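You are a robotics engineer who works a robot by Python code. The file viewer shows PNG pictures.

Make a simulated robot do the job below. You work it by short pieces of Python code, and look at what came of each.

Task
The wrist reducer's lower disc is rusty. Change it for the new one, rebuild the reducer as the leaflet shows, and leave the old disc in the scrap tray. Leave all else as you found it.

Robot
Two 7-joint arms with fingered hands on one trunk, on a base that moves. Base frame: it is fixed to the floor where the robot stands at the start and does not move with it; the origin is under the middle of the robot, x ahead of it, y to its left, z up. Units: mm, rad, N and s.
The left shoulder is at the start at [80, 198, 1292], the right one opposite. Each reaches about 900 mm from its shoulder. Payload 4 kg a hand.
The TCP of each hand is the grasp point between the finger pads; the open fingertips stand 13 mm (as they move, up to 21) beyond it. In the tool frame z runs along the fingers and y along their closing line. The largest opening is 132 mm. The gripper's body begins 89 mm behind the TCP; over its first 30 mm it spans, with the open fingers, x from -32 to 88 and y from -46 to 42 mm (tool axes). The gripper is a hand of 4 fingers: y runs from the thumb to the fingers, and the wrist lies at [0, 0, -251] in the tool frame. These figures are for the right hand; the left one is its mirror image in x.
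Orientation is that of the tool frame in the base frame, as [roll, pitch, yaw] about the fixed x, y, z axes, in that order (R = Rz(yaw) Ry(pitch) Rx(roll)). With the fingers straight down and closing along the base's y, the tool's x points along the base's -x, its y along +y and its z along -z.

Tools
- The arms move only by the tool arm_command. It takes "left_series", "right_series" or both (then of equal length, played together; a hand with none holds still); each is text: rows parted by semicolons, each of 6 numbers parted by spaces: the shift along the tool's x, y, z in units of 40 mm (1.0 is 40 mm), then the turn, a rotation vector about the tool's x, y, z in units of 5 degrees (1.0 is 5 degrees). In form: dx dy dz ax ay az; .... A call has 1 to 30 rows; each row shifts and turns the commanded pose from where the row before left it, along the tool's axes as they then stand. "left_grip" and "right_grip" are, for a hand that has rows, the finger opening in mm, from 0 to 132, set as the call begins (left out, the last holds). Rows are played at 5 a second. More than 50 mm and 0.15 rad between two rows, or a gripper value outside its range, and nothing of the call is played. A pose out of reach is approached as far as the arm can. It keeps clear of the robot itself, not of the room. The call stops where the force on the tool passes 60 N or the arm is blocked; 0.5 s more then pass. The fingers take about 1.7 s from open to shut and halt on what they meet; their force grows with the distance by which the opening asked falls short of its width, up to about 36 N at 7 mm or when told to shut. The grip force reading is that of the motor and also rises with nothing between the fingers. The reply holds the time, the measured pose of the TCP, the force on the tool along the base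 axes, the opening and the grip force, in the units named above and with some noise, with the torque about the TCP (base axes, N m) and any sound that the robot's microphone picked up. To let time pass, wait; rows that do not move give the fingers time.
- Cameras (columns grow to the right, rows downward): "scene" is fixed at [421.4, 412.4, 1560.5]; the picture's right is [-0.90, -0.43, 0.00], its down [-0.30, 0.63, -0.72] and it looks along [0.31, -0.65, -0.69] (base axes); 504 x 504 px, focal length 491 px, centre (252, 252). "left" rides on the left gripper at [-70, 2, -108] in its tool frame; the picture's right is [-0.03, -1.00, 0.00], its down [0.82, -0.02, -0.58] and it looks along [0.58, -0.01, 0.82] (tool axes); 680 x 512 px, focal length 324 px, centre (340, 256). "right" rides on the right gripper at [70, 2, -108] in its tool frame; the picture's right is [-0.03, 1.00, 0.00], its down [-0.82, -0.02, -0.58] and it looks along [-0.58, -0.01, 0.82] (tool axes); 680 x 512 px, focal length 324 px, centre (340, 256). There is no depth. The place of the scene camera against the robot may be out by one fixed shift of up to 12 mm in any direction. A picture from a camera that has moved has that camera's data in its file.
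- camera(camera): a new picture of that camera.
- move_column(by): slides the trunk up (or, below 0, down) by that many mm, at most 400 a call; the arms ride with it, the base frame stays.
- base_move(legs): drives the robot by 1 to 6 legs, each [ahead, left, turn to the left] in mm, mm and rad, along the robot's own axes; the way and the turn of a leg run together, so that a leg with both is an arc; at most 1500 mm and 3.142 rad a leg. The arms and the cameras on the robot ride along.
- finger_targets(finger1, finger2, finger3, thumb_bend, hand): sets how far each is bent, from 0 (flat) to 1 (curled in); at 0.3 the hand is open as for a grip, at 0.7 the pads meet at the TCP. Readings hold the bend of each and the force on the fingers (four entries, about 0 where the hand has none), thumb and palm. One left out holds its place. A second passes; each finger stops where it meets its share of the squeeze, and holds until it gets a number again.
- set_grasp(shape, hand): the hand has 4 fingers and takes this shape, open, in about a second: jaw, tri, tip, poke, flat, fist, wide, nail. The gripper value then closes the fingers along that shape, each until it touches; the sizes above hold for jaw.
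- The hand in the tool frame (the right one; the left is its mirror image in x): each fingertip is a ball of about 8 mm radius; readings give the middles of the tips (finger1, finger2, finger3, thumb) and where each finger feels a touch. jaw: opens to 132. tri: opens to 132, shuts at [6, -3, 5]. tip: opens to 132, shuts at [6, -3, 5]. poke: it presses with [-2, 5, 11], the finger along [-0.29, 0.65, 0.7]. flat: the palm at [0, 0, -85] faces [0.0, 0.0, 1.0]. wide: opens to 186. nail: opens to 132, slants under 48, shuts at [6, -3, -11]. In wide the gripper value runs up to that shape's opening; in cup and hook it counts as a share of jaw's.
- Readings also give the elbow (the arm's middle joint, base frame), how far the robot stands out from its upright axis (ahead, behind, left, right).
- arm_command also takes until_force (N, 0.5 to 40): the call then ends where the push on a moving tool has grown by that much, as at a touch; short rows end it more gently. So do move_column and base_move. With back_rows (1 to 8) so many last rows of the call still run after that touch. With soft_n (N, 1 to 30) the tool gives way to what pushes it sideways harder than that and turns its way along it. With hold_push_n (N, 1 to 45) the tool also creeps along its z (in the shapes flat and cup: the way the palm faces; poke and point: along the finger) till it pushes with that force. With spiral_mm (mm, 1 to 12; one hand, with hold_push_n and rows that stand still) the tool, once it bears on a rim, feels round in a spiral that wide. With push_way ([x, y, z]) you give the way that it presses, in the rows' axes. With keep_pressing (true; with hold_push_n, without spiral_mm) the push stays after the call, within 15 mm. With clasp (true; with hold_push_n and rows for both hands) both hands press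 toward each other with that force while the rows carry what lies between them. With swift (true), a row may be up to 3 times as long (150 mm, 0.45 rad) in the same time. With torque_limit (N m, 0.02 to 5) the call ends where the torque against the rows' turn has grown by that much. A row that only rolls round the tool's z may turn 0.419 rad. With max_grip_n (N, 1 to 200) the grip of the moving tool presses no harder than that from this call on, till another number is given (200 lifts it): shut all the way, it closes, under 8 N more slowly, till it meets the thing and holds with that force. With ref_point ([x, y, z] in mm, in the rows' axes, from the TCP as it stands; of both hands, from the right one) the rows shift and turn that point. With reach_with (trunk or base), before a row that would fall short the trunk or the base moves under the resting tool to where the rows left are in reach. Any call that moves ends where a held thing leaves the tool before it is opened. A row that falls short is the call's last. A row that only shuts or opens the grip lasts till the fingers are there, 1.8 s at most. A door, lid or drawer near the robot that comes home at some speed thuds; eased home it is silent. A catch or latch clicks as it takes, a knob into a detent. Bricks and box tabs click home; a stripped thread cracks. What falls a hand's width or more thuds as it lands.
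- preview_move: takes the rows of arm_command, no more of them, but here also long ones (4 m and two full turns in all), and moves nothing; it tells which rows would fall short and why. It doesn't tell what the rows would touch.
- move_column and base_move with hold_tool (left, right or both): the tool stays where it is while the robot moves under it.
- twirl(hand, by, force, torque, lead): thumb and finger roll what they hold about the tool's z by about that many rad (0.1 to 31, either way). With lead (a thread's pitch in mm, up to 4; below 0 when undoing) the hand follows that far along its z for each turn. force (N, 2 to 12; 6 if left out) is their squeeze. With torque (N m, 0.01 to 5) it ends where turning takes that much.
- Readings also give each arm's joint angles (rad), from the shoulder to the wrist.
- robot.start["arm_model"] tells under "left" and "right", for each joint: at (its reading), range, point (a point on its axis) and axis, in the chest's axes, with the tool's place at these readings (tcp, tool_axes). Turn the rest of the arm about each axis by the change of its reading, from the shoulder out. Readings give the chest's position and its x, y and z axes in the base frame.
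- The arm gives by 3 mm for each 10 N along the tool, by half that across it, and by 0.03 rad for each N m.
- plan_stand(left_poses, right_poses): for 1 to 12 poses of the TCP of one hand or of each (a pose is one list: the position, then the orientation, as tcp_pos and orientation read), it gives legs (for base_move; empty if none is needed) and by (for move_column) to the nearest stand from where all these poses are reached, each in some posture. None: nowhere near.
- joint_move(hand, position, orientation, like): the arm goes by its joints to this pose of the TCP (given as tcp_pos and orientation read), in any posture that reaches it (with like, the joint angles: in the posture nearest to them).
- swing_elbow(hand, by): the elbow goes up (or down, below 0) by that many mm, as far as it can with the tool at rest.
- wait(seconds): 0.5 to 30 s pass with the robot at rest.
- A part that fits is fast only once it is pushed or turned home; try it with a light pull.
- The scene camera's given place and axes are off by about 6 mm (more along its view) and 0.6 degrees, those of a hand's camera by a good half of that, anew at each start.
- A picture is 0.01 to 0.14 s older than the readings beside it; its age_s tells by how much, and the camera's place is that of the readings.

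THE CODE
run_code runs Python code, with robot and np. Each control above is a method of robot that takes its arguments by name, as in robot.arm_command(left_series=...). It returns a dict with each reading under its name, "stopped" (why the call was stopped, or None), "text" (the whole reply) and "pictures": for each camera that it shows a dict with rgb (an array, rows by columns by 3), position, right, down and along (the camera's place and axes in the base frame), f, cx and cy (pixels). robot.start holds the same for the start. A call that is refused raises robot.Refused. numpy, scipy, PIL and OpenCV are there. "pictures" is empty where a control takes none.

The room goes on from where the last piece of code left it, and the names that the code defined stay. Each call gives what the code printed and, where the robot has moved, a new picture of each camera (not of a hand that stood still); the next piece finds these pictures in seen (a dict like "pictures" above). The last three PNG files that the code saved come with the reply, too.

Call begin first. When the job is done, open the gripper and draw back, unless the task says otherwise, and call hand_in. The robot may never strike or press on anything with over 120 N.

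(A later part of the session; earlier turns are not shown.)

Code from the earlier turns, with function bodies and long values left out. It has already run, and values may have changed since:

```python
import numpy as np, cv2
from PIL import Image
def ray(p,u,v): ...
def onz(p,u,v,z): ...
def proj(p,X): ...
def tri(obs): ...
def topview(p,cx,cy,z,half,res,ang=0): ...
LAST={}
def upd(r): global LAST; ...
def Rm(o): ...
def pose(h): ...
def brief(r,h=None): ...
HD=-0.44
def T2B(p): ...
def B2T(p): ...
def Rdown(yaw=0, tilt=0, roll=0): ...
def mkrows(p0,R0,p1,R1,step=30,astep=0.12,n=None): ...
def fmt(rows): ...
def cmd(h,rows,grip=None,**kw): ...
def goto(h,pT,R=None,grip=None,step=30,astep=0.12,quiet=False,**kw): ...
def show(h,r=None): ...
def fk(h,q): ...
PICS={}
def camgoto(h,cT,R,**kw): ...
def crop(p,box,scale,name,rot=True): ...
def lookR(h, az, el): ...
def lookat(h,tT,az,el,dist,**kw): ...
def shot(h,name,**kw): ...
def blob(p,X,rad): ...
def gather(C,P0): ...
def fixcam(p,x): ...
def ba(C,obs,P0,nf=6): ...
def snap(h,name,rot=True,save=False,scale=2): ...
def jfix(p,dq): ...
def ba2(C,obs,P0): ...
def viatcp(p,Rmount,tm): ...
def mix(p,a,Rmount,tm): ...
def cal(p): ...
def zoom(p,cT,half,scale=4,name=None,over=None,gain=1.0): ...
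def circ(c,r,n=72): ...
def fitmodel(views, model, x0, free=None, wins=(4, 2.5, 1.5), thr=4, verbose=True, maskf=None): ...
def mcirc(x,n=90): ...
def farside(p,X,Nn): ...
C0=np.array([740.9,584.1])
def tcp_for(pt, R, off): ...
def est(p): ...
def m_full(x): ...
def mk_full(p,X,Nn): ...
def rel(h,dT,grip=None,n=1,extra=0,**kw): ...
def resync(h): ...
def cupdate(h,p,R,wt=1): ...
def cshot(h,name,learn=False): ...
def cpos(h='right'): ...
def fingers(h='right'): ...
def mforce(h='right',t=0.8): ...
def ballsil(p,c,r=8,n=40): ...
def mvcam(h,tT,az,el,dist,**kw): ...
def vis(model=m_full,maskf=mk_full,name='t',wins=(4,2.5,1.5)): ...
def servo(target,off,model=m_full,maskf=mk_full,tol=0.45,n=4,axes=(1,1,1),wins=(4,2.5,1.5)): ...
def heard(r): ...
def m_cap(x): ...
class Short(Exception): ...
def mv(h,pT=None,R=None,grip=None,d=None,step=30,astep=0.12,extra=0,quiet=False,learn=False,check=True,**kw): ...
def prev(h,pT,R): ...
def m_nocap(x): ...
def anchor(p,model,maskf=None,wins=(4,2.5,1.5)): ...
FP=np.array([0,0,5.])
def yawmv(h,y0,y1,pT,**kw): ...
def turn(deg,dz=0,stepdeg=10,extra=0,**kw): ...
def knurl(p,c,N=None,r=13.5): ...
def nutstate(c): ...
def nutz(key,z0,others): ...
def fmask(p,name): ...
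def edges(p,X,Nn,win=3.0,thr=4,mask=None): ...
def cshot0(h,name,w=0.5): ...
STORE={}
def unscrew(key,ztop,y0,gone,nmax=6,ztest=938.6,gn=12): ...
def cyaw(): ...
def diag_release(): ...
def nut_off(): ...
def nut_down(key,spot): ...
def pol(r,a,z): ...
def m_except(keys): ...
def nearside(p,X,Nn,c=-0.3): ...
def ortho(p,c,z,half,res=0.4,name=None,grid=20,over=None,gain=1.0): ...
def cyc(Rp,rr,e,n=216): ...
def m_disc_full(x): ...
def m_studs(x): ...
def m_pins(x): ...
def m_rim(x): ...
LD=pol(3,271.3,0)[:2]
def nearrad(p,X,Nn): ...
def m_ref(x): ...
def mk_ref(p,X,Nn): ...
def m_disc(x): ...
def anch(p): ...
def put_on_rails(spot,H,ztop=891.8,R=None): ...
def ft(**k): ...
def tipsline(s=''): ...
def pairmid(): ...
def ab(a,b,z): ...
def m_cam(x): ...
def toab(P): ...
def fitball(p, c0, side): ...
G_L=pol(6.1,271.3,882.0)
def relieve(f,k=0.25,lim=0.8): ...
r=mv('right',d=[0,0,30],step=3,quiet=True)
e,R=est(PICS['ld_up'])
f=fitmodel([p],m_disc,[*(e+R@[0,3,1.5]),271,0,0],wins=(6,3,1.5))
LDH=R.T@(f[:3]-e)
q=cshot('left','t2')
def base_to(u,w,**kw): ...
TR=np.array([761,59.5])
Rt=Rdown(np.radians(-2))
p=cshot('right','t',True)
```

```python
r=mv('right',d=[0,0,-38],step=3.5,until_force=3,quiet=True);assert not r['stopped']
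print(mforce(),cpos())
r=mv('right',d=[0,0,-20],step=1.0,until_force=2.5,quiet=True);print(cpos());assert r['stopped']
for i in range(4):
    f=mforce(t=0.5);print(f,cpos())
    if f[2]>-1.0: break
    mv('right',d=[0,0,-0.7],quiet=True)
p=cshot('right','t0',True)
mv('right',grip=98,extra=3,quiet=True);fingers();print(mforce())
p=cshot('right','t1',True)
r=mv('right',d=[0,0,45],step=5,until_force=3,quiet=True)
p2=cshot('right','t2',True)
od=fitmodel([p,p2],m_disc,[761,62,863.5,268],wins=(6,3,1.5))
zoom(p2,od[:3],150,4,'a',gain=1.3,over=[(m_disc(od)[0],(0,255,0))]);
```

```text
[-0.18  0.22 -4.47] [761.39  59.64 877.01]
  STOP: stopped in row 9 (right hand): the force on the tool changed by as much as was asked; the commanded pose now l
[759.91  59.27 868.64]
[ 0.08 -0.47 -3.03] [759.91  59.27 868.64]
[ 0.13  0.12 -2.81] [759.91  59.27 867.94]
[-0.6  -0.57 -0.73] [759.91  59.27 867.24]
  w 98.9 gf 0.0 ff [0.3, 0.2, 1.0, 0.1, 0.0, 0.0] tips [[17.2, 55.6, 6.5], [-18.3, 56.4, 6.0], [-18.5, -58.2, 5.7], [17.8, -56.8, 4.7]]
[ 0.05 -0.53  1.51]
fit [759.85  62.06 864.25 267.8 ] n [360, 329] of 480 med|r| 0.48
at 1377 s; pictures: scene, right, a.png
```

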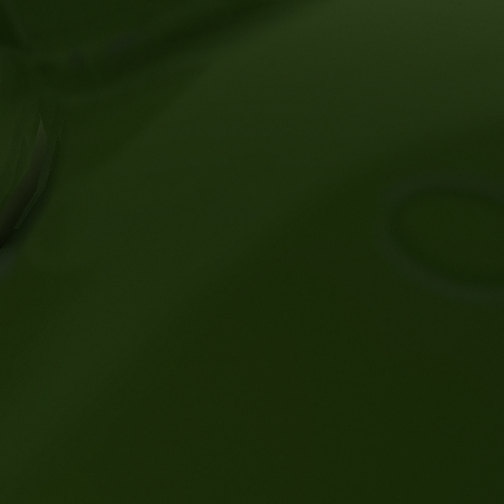

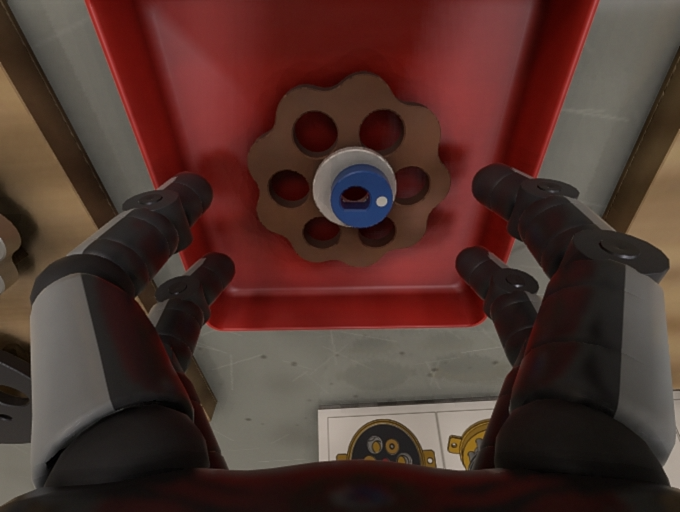

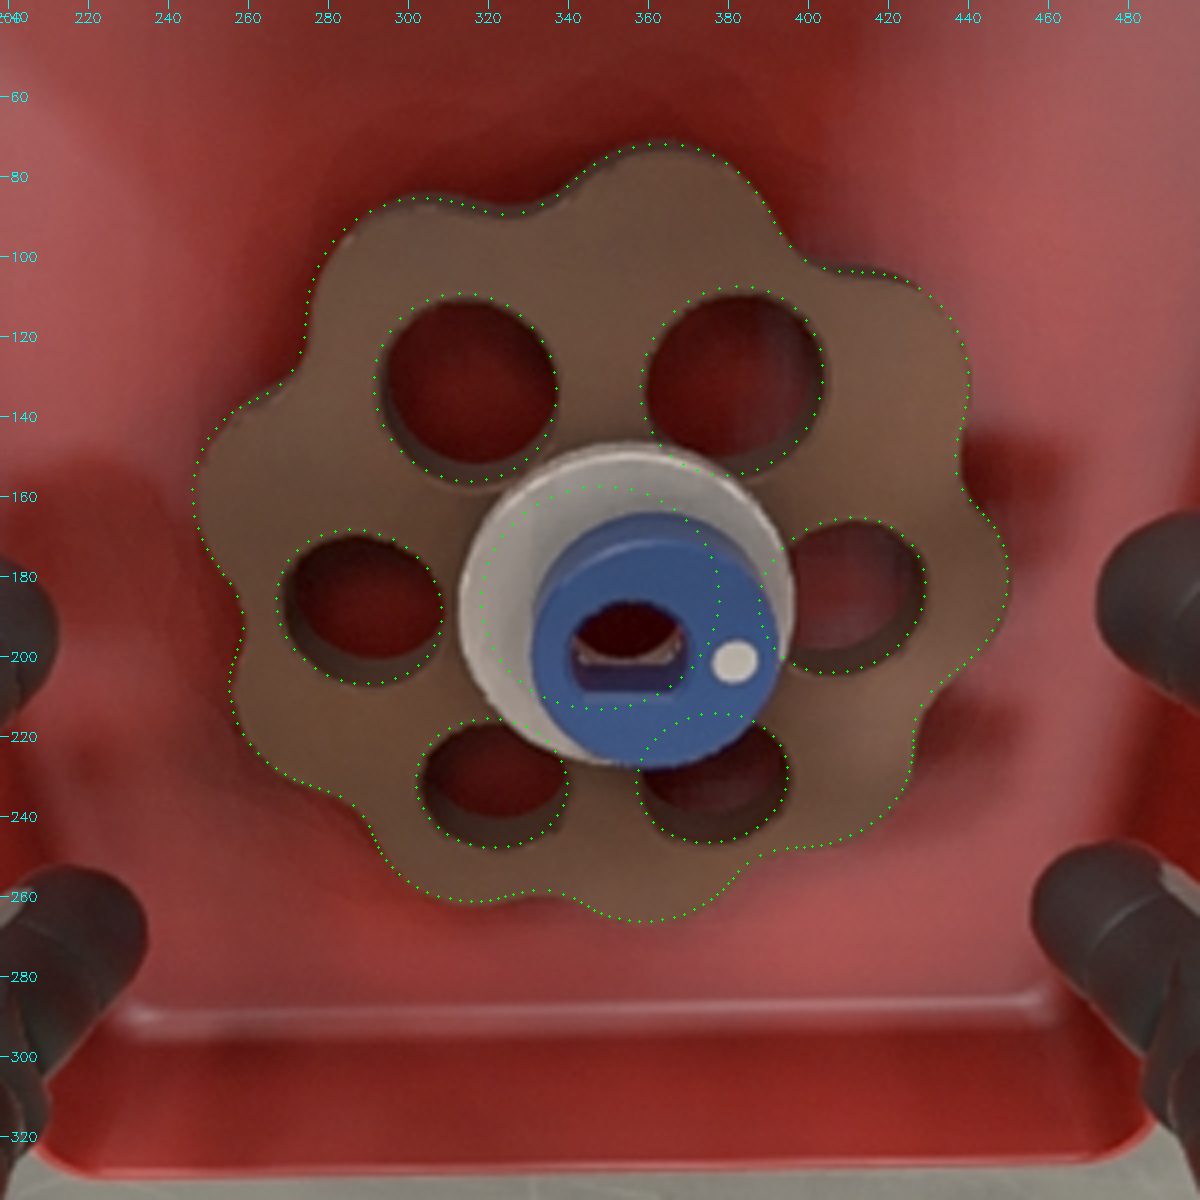

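```python
mv('right',d=[0,0,30],grip=130,quiet=True)
TV=[]
for az,el,d in[(0,50,185),(-85,55,180),(-40,85,175)]:
    r=mvcam('right',[760,65,875],az,el,d,learn=True,quiet=True)
    if r: TV.append(cshot('right','tv%d'%az,True))
od=fitmodel(TV,m_disc,od,wins=(4,2,1.5))
def m_od(x): X,N=m_disc(od);return X+x[:3],N
TVa=[anchor(p,m_od) for p in TV]
cm=fitmodel(TVa,m_cam,[760.5,68,od[2]+14.7,82],wins=(5,3,1.5))
wt=fitmodel(TVa,mcirc,[760,65,od[2]+4.7,21.05],wins=(4,2,1.5))
a=ortho(TVa[2],cm[:2],cm[2],24,0.07,over=[(m_cam(cm)[0],(0,255,0))],grid=5)
mv('right',[790,200,975],Rdown(0),quiet=True)
RV=[]
for az,el,d in[(0,55,200),(20,85,190)]:
    r=mvcam('right',[825,310,882],az,el,d,learn=True,quiet=True)
    if r: RV.append(cshot('right','rv%d'%az,True))
Image.fromarray(a).save('a.png')
Image.fromarray(np.hstack([ortho(p,[830,320],882,70,0.2,grid=10) for p in RV])).save('b.png')
for k in STORE: STORE[k]=fitmodel(RV,mcirc,[*STORE[k][:2],890,4.45],wins=(3,1.5))[:3] if k!='nN' else STORE[k]
```

```text
fit [760.85  61.5  863.48 267.73] n [400, 427, 405] of 480 med|r| 0.33
anchor [-0.92  0.29  0.82]
anchor [0.04 0.27 0.42]
anchor [ 0.06 -0.19  0.47]
fit [761.18  67.   878.51  85.47] n [97, 91, 102] of 102 med|r| 0.22
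fit [760.39  64.1  868.4   21.  ] n [70, 89, 90] of 90 med|r| 0.17
NOT MOVED [815.71 304.49 942.71] right hand would fall short: row 13, 14 (row 13: the arm is stretched; short by 3.0 mm and 0.035 rad; the last pose is in reach with the trunk moved by -150.0 mm; with reach_with the robot looks for a place from which the rows are in reach)
right fingertips at the last pose, as now bent (base frame)
fit [868.61 351.88 883.03   4.42] n [90] of 90 med|r| 0.18
fit [ 4404.45  2389.14 -6006.34   207.57] n [90] of 90 med|r| 0.24
at 1391 s; pictures: scene, right, a.png, b.png
```

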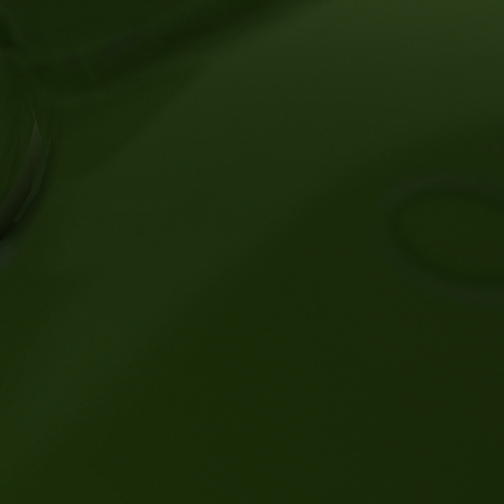

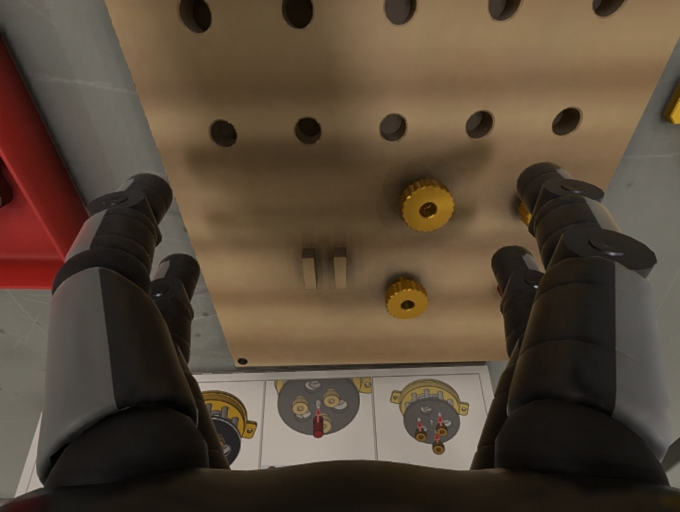

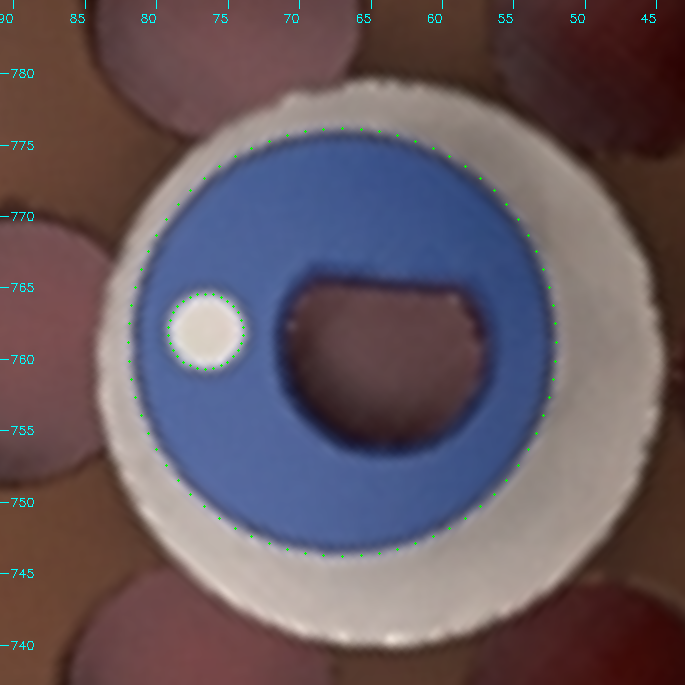

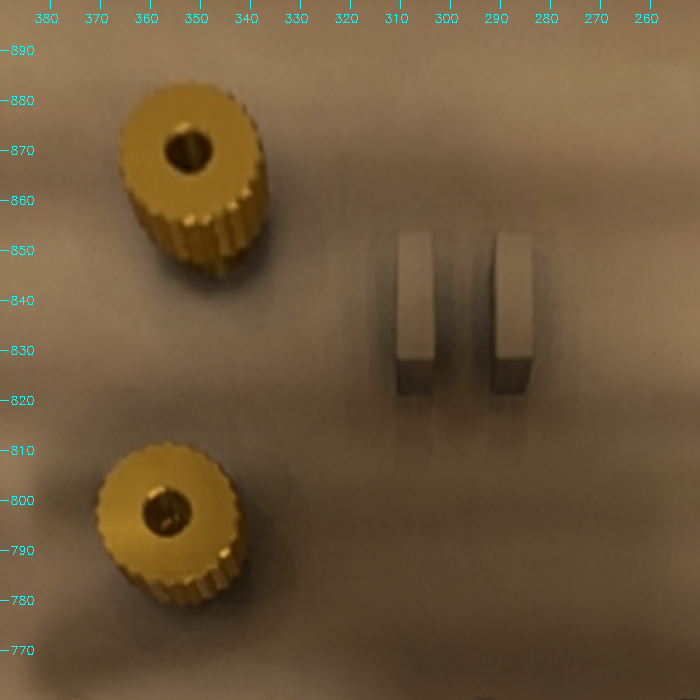

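```python
STORE={'nR':np.array([862.79,351.48,890]),'nF':np.array([793.17,354.26,890]),'nN':np.array([796.06,421.91,890])}
def m_stack(x):
    X,N=m_disc(od);keep=np.r_[np.arange(216),np.arange(264,480)]
    A,B=m_cam(cm);Cc,D=mcirc(wt,60)
    return np.vstack([X[keep],A,Cc])+x[:3],np.vstack([N[keep],B,D])
Rk=Rdown(np.radians(-105.2));NP2=np.array([18,0,5.3])
mv('right',[770,120,975],Rdown(np.radians(-60)),quiet=True)
mv('right',tcp_for([cm[0],cm[1],925],Rk,NP2),Rk,grip=39,learn=True,extra=3)
mv('right',tcp_for([cm[0],cm[1],895],Rk,NP2),Rk,step=6,learn=True,quiet=True)
p,e,R,x=servo([cm[0],cm[1],893],NP2,m_stack,None,n=3)
r=mv('right',d=[0,0,-11],step=2,until_force=2.5,quiet=True)
p,e,R,x=servo([cm[0],cm[1],882],NP2,m_stack,None,n=2)
r=mv('right',d=np.array([cm[0],cm[1],876.2])-(e+R@NP2),step=1,until_force=2.5,quiet=True)
p,e,R,x=vis(m_stack,None);print(e+R@NP2-cm[:3],mforce());fingers()
zoom(anch(p),cm[:3],110,5,'a',gain=1.3,over=[(m_cam(cm)[0],(0,255,0))]+[(ballsil(anch(p),t),(255,0,0)) for t in (e+np.array(LAST['right_fingertips'])@R.T)[[0,3]]]);
```

```text
right T=[755.14  50.67 929.  ] yaw=-105.0 zax=[-0.0, 0.001, -1.0] F=[-0.8  0.7  0.2] M=[-0.01  0.02 -0.01] w=38.2 gf=0.0 stop=None
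  servo at [760.73  66.03 894.69] err [ 0.45  0.98 -1.69] off [-0.18  0.68  0.56]
  servo at [761.49  67.03 892.9 ] err [-0.31 -0.02  0.1 ] off [-0.95  0.97  0.59]
  servo at [761.88  66.63 882.9 ] err [-0.71  0.37 -0.9 ] off [-0.47  0.43  0.72]
  servo at [761.2   67.12 881.69] err [-0.02 -0.11  0.31] off [-1.66  1.01  0.63]
[-0.31 -0.44 -2.24] [-0.17  0.21  0.12]
  w 38.2 gf 0.1 ff [0.0, 0.0, 0.0, 0.0, 0.0, 0.0] tips [[17.7, 27.4, 4.4], [-18.3, 28.2, 5.0], [-18.1, -27.8, 5.2], [18.3, -27.6, 6.1]]
at 1405 s; pictures: scene, right, a.png
```

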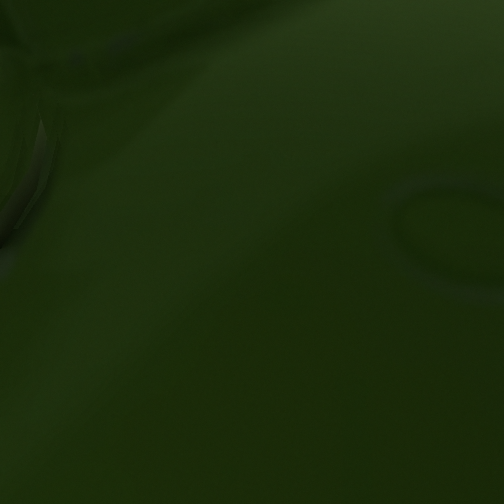

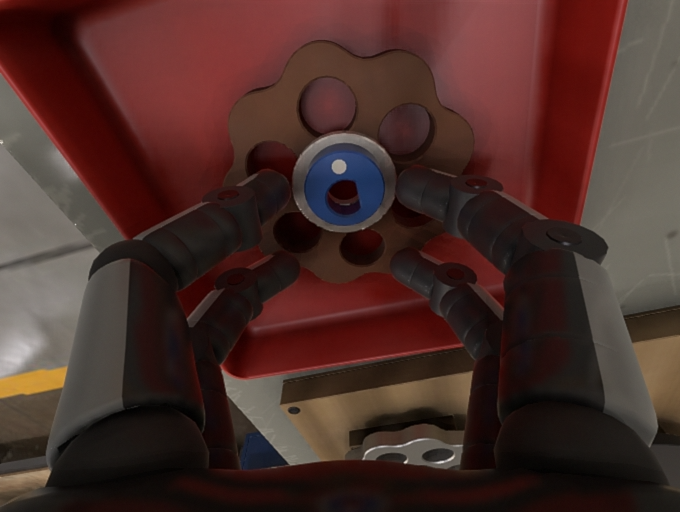

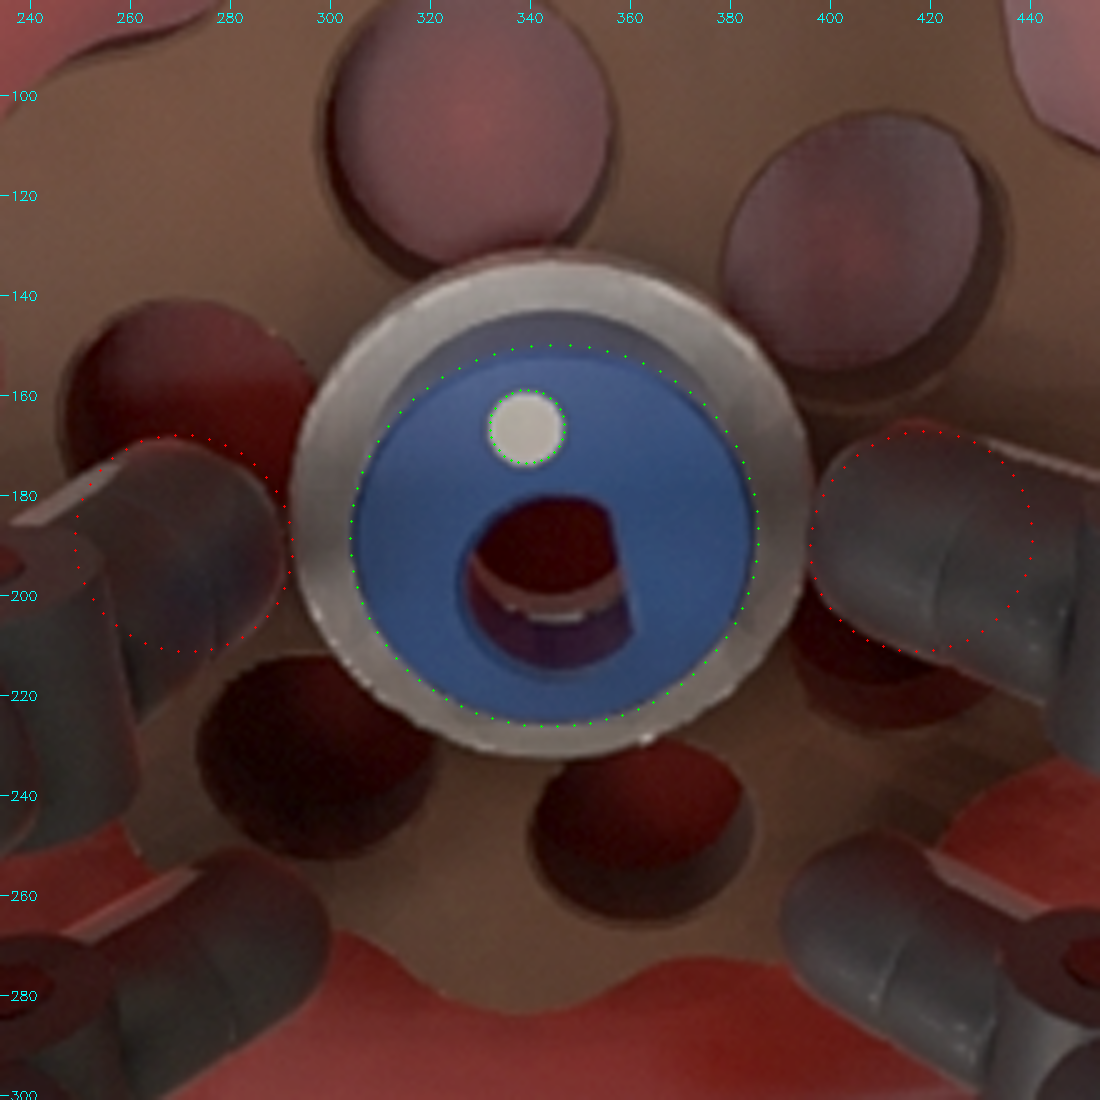

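```python
r=mv('right',grip=20,extra=5,max_grip_n=6,quiet=True);fingers();print(mforce())
def m_base(x):
    X,N=m_disc(od);keep=np.r_[np.arange(216),np.arange(264,480)];return X[keep]+x[:3],N[keep]
p,e,R,x=vis(m_base,None);print(e+R@NP2-cm[:3]);ims=[zoom(anch(p),cm[:3],90,4,gain=1.3,over=[(mcirc(wt,60)[0],(255,0,0))])]
for i in range(4):
    r=mv('right',d=[0,0,2],quiet=True);print(mforce(t=0.5),LAST['right_finger forces'],LAST['right_width'])
    if r['stopped']: break
p,e,R,x=vis(m_base,None);c=e+R@NP2;print(c-cm[:3])
f=fitmodel([anch(p)],m_cam,[c[0],c[1],c[2]+2,85.5],wins=(4,2,1.5));print(R.T@(f[:3]-e))
ims.append(zoom(anch(p),cm[:3],90,4,gain=1.3,over=[(m_cam(f)[0],(0,255,0)),(mcirc(wt,60)[0],(255,0,0))]))
Image.fromarray(np.hstack(ims)).save('a.png')
```

```text
w 22.8 gf 5.7 ff [5.8, 0.1, 0.0, 0.1, 5.8, 0.1] tips [[17.9, 21.8, 4.7], [-17.7, 11.6, 2.3], [-17.9, -10.6, 1.8], [18.1, -19.6, 4.4]]
[ 0.07 -0.02 -0.26]
[-0.31 -0.33 -2.28]
[-0.29  0.26  0.05] [5.7, 0.0, 0.0, 0.0, 5.7, 0.0] 22.8
[ 0.05  0.08 -0.94] [5.7, 0.0, 0.0, 0.1, 5.7, 0.1] 22.8
[-0.07 -0.21 -0.2 ] [5.7, 0.0, 0.0, 0.0, 5.6, 0.0] 22.8
[-0.18  0.07 -0.59] [5.7, 0.1, 0.1, 0.1, 5.7, 0.0] 22.8
[-0.93  0.34  4.63]
fit [760.25  67.37 884.96  82.06] n [67] of 102 med|r| 0.19
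[18.03 -0.01  3.48]
at 1413 s; pictures: scene, right, a.png
```

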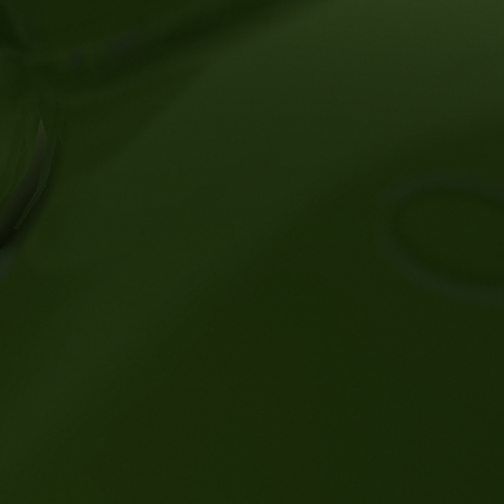

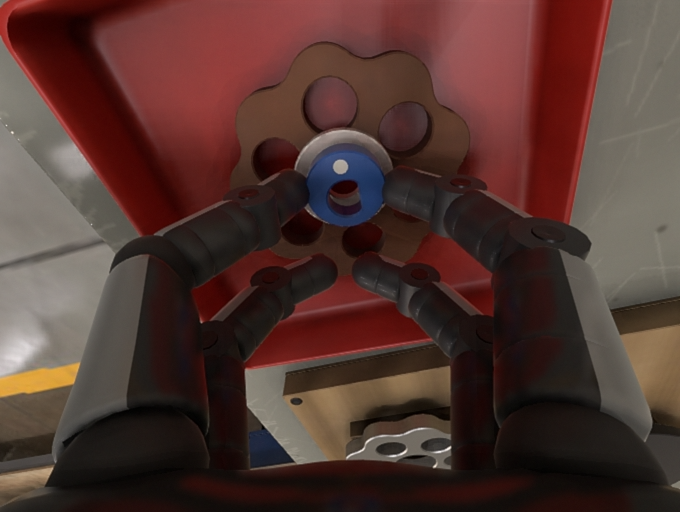

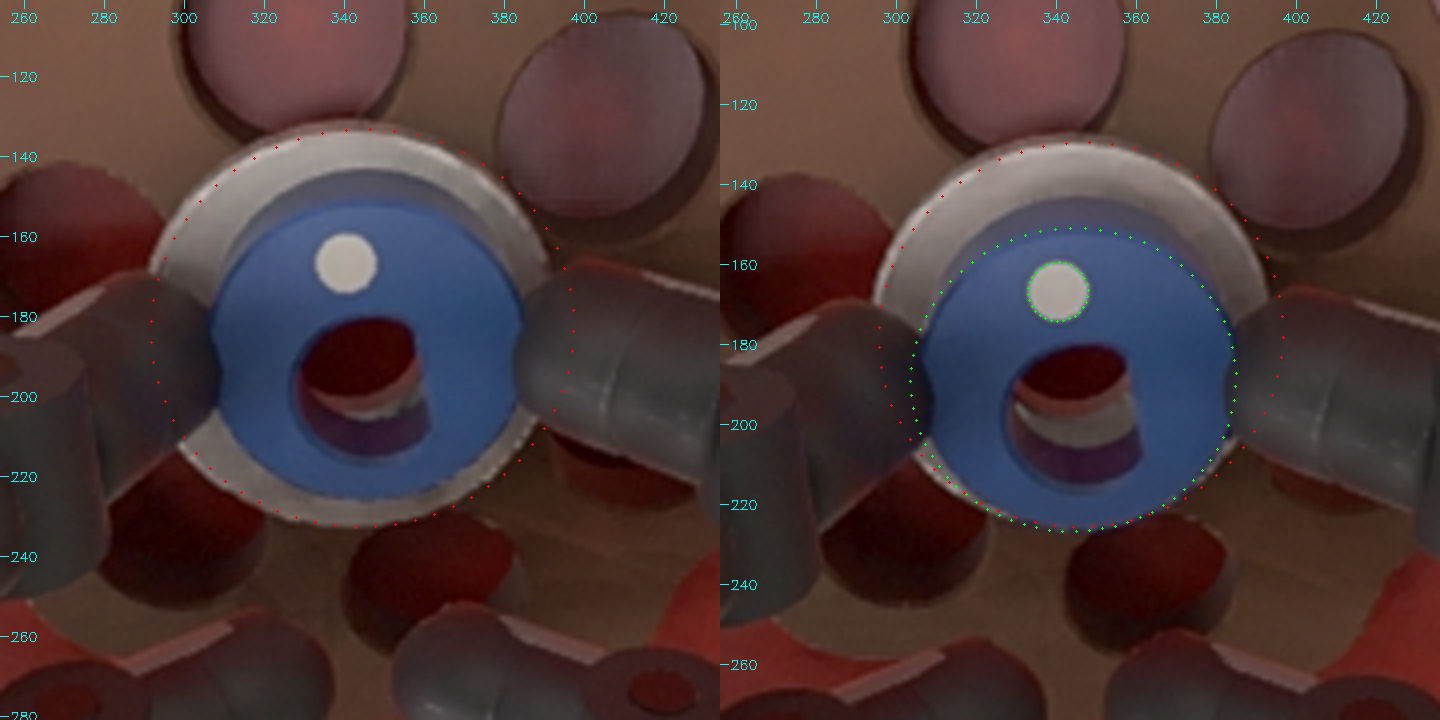

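```python
CH=np.array([18.0,0,3.5])
mv('right',d=[0,0,40],step=4,quiet=True);fingers()
spot=STORE['nF'][:2]
mv('right',tcp_for([*spot,925],Rk,CH),Rk,step=8,learn=True);fingers()
mv('right',tcp_for([*spot,914],Rk,CH),Rk,step=3,learn=True,quiet=True)
p=cshot('right','t',True);e,R=est(PICS['t']);c=e+R@CH
f=fitmodel([p],m_cam,[*c,82],wins=(4,2,1.5));print(R.T@(f[:3]-e))
zoom(p,c,110,5,'a',gain=1.3,over=[(m_cam(f)[0],(0,255,0)),(mcirc([*spot,890.3,13.7],60)[0],(255,0,0)),(mcirc([*spot,880.3,13.7],60)[0],(255,0,0))]);
```

```text
w 22.8 gf 6.1 ff [5.7, 0.1, 0.0, 0.0, 5.7, 0.0] tips [[17.9, 21.8, 4.7], [-17.7, 11.6, 2.3], [-17.9, -10.6, 1.8], [18.1, -19.6, 4.4]]
right T=[788.42 336.14 928.7 ] yaw=-105.0 zax=[-0.0, 0.001, -1.0] F=[-0.8  0.3 -1.1] M=[ 0.    0.01 -0.03] w=22.8 gf=6.3 stop=None
  w 22.8 gf 6.3 ff [5.7, 0.0, 0.1, 0.0, 5.7, 0.0] tips [[17.9, 21.8, 4.7], [-17.7, 11.6, 2.3], [-17.9, -10.6, 1.8], [18.1, -19.6, 4.4]]
fit [792.46 353.94 914.84  85.58] n [70] of 102 med|r| 0.14
[18.2   0.1   3.58]
at 1427 s; pictures: scene, right, a.png
```

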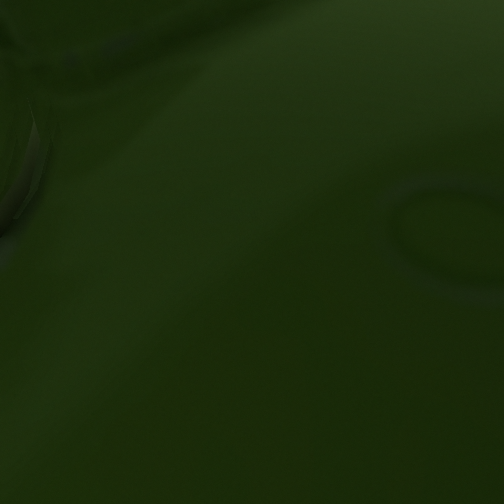

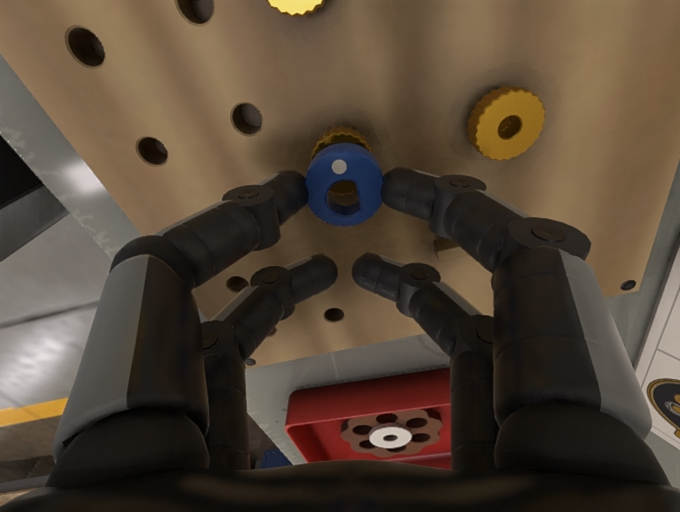

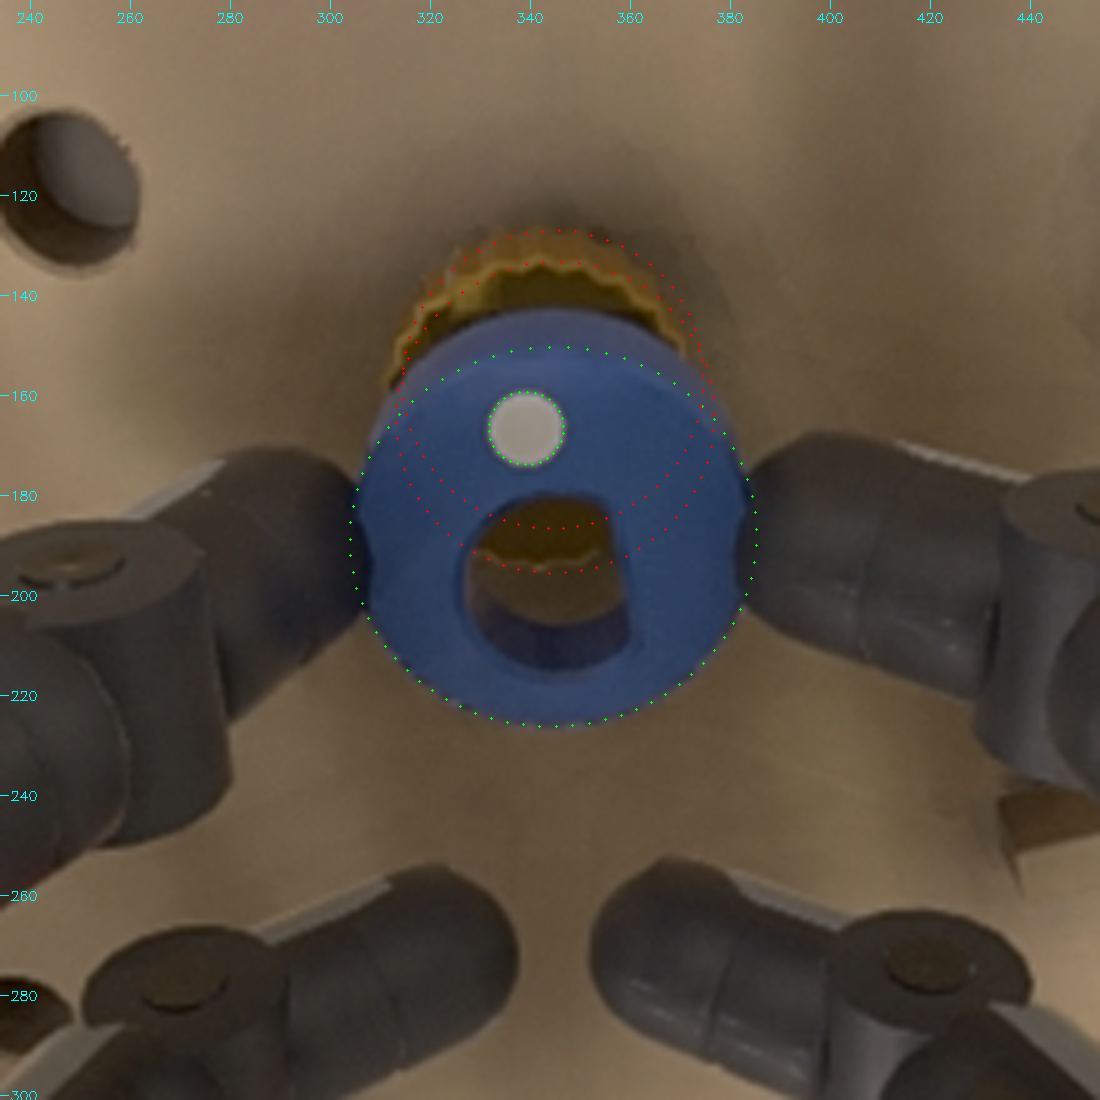

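```python
mv('right',d=[-0.3,0.3,-9],step=2,quiet=True)
r=mv('right',d=[0,0,-9],step=0.8,until_force=1.6,quiet=True);print(mforce(),cpos());assert r['stopped']
mv('right',d=[0,0,-0.4],quiet=True);print(mforce())
mv('right',grip=42,extra=3,quiet=True);fingers()
p0=cshot('right','cam_st0',True)
mv('right',d=[0,0,25],step=5,quiet=True)
p1=cshot('right','cam_st1',True)
CAMS=fitmodel([p0,p1],m_cam,[*spot,900.3,85],wins=(4,2,1.5))
zoom(p1,CAMS[:3],90,4,'a',gain=1.3,over=[(m_cam(CAMS)[0],(0,255,0))])
mv('right',d=[0,0,35],quiet=True)
upd(robot.set_grasp(shape='nail',hand='right'))
Rw=Rdown(np.radians(-92.3));NL=np.array([18,0,-2.4])
mv('right',tcp_for([wt[0],wt[1],930],Rw,NL),Rw,grip=47,learn=True,extra=3)
mv('right',tcp_for([wt[0],wt[1],890],Rw,NL),Rw,step=6,learn=True,quiet=True)
p,e,R,x=vis(m_base,None);wt2=fitmodel([anch(p)],mcirc,wt,free=[0,1],wins=(4,2,1.5));fingers()
p,e,R,x=servo([wt2[0],wt2[1],880],NL,m_base,None,n=3)
zoom(anch(p),wt[:3],130,4,'b',gain=1.3,over=[(mcirc(wt2,60)[0],(0,255,0))]);
```

```text
STOP: stopped in row 10 (right hand): the force on the tool changed by as much as was asked; the commanded pose now 
[-0.27 -0.26  0.03] [786.04 336.43 902.85]
[-0.35  0.32  0.27]
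  w 41.1 gf 0.2 ff [0.1, 0.0, 0.0, 0.0, 0.0, 0.0] tips [[17.8, 29.9, 4.6], [-17.5, 27.9, 4.6], [-18.2, -29.0, 4.5], [18.3, -28.7, 5.2]]
fit [791.96 354.06 898.88  84.39] n [50, 99] of 102 med|r| 0.24
right T=[760.27  46.12 926.2 ] yaw=-92.0 zax=[0.005, 0.001, -1.0] F=[-0.1  0.4  0.3] M=[ 0.    0.01 -0.01] w=47.9 gf=0.0 stop=None
fit [759.34  64.45 868.4   21.  ] n [90] of 90 med|r| 0.18
  w 47.9 gf 0.0 ff [0.0, 0.0, 0.0, 0.0, 0.0, 0.0] tips [[18.7, 32.1, -11.7], [-18.6, 31.2, -11.0], [-17.4, -31.1, -11.1], [18.1, -31.7, -10.2]]
  servo at [762.64  63.29 890.09] err [ -3.3    1.15 -10.09] off [-1.21  0.49  0.82]
  servo at [759.41  63.87 880.32] err [-0.07  0.57 -0.32] off [-0.23  0.8   0.88]
  servo at [759.38  63.86 880.33] err [-0.04  0.59 -0.33] off [-0.26  0.8   0.87]
at 1448 s; pictures: scene, right, a.png, b.png
```

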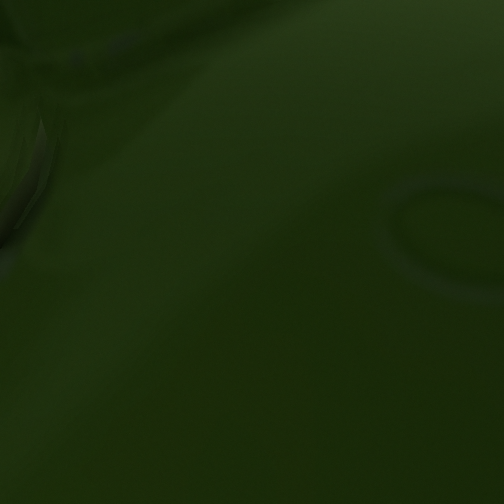

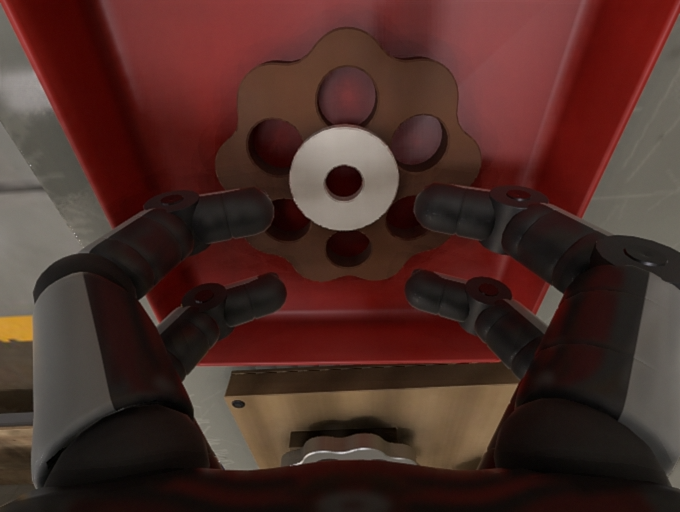

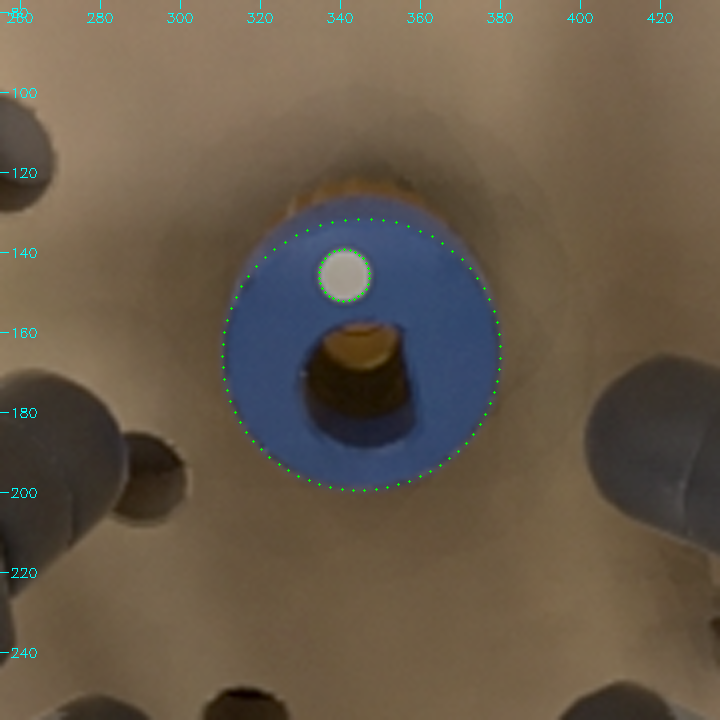

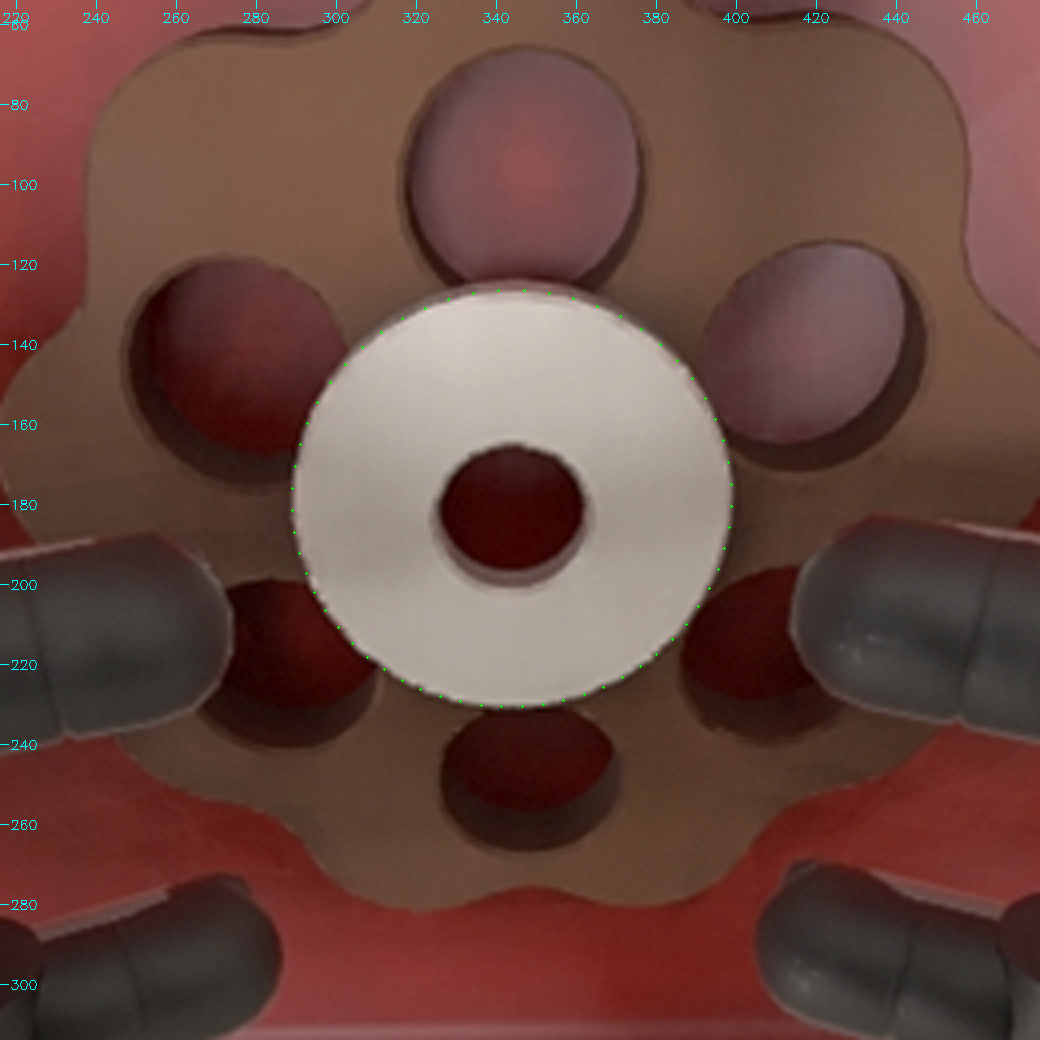

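```python
import inspect
p=cshot('right','w_now',True)
print(cpos(), cyaw())
print(fingers())
```

```text
[757.63  47.19 878.2 ] -92.16400671566169
  w 47.9 gf 0.1 ff [0.1, 0.0, 0.0, 0.0, 0.0, 0.1] tips [[18.7, 32.1, -11.7], [-18.6, 31.2, -11.0], [-17.4, -31.1, -11.1], [18.1, -31.7, -10.2]]
None
at 1449 s; pictures: scene
```

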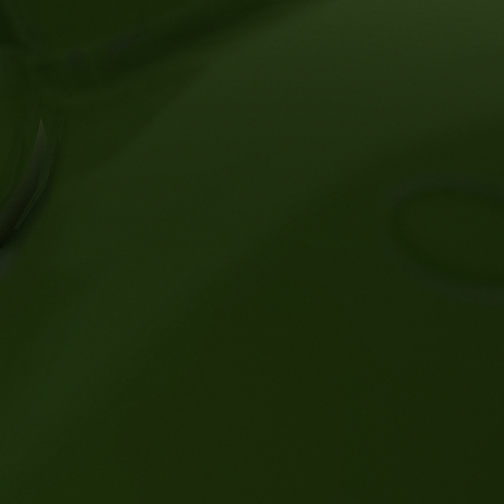

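```python
Image.fromarray(p['rgb']).save('b.png')
e,R=est(p); print(e,R)
tips=np.array(LAST['right_fingertips'])
TW=e+tips@R.T; print(TW)
zoom(p,[*wt2[:2],868.4],150,3,'a',over=[(mcirc([*wt2[:2],868.4,21])[0],(0,255,0)),(TW,(255,0,0))])
```

```text
[712.2  202.42 878.99] [[-0.18  0.98  0.  ]
 [ 0.98  0.18 -0.  ]
 [-0.    0.   -1.  ]]
[[740.33 226.66 890.72]
 [746.23 189.82 890.09]
 [684.75 179.67 890.06]
 [677.71 214.47 889.09]]
at 1449 s; pictures: b.png, a.png
```

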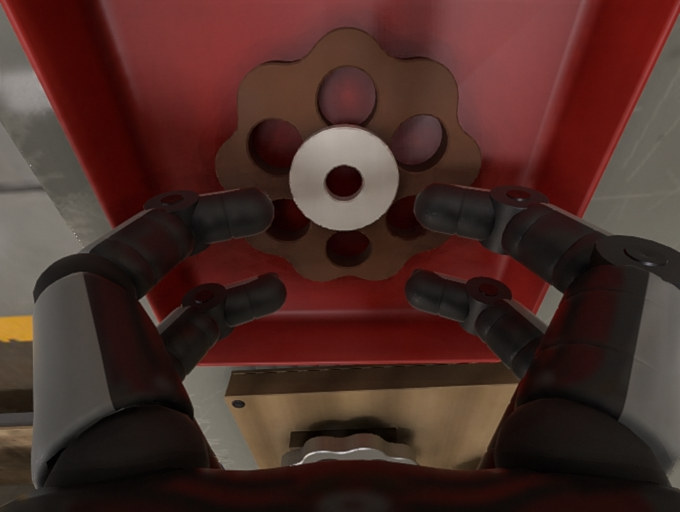

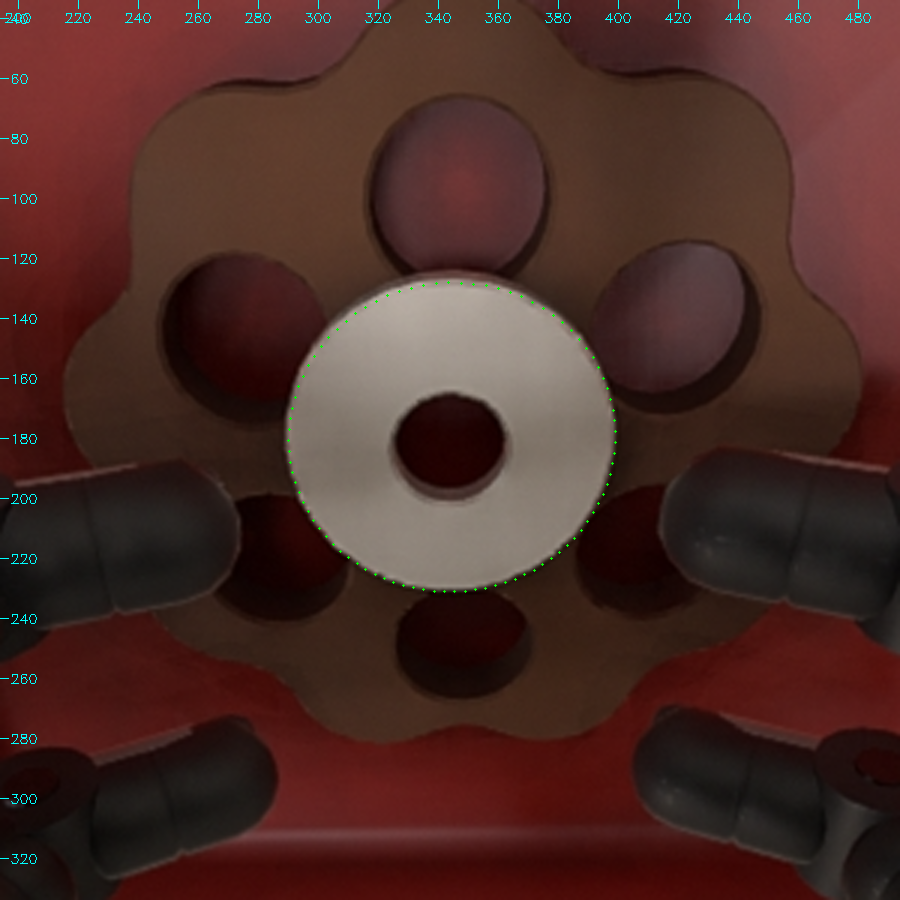

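```python
e,R=est(PICS['w_now']); print(e, e+R@np.array([18,0,-2.4]))
mv('right',d=[0,0,-10],step=3,quiet=True)
r=mv('right',d=[0,0,-12],step=1.0,until_force=2.0)
print(mforce(t=0.5),cpos()); fingers()
p=cshot('right','w_t',True); e,R=est(PICS['w_t']); print(e)
tips=np.array(LAST['right_fingertips']);TW=e+tips@R.T; print(TW)
zoom(p,[*wt2[:2],868.4],150,3,'a',over=[(mcirc([*wt2[:2],868.4,21])[0],(0,255,0)),(TW,(255,0,0))])
```

```text
[758.46  46.66 878.8 ] [759.13  64.65 881.2 ]
  STOP: stopped in row 8 (right hand): the force on the tool changed by as much as was asked; the commanded pose now l
right T=[760.53  47.68 862.4 ] yaw=-92.2 zax=[-0.002, 0.0, -1.0] F=[-0.7  0.6  0.3] M=[ 0.    0.01 -0.02] w=47.9 gf=0.0 stop=None
[ 0.14 -0.03  0.43] [759.68  47.54 862.05]
  w 47.9 gf 0.1 ff [0.0, 0.0, 0.0, 0.0, 0.0, 0.0] tips [[18.7, 32.1, -11.7], [-18.6, 31.2, -11.0], [-17.4, -31.1, -11.1], [18.1, -31.7, -10.2]]
[759.7   47.49 862.05]
[[792.48  64.96 873.76]
 [790.18  27.72 873.04]
 [727.96  31.27 873.14]
 [728.7   66.76 872.26]]
at 1453 s; pictures: scene, right, a.png
```

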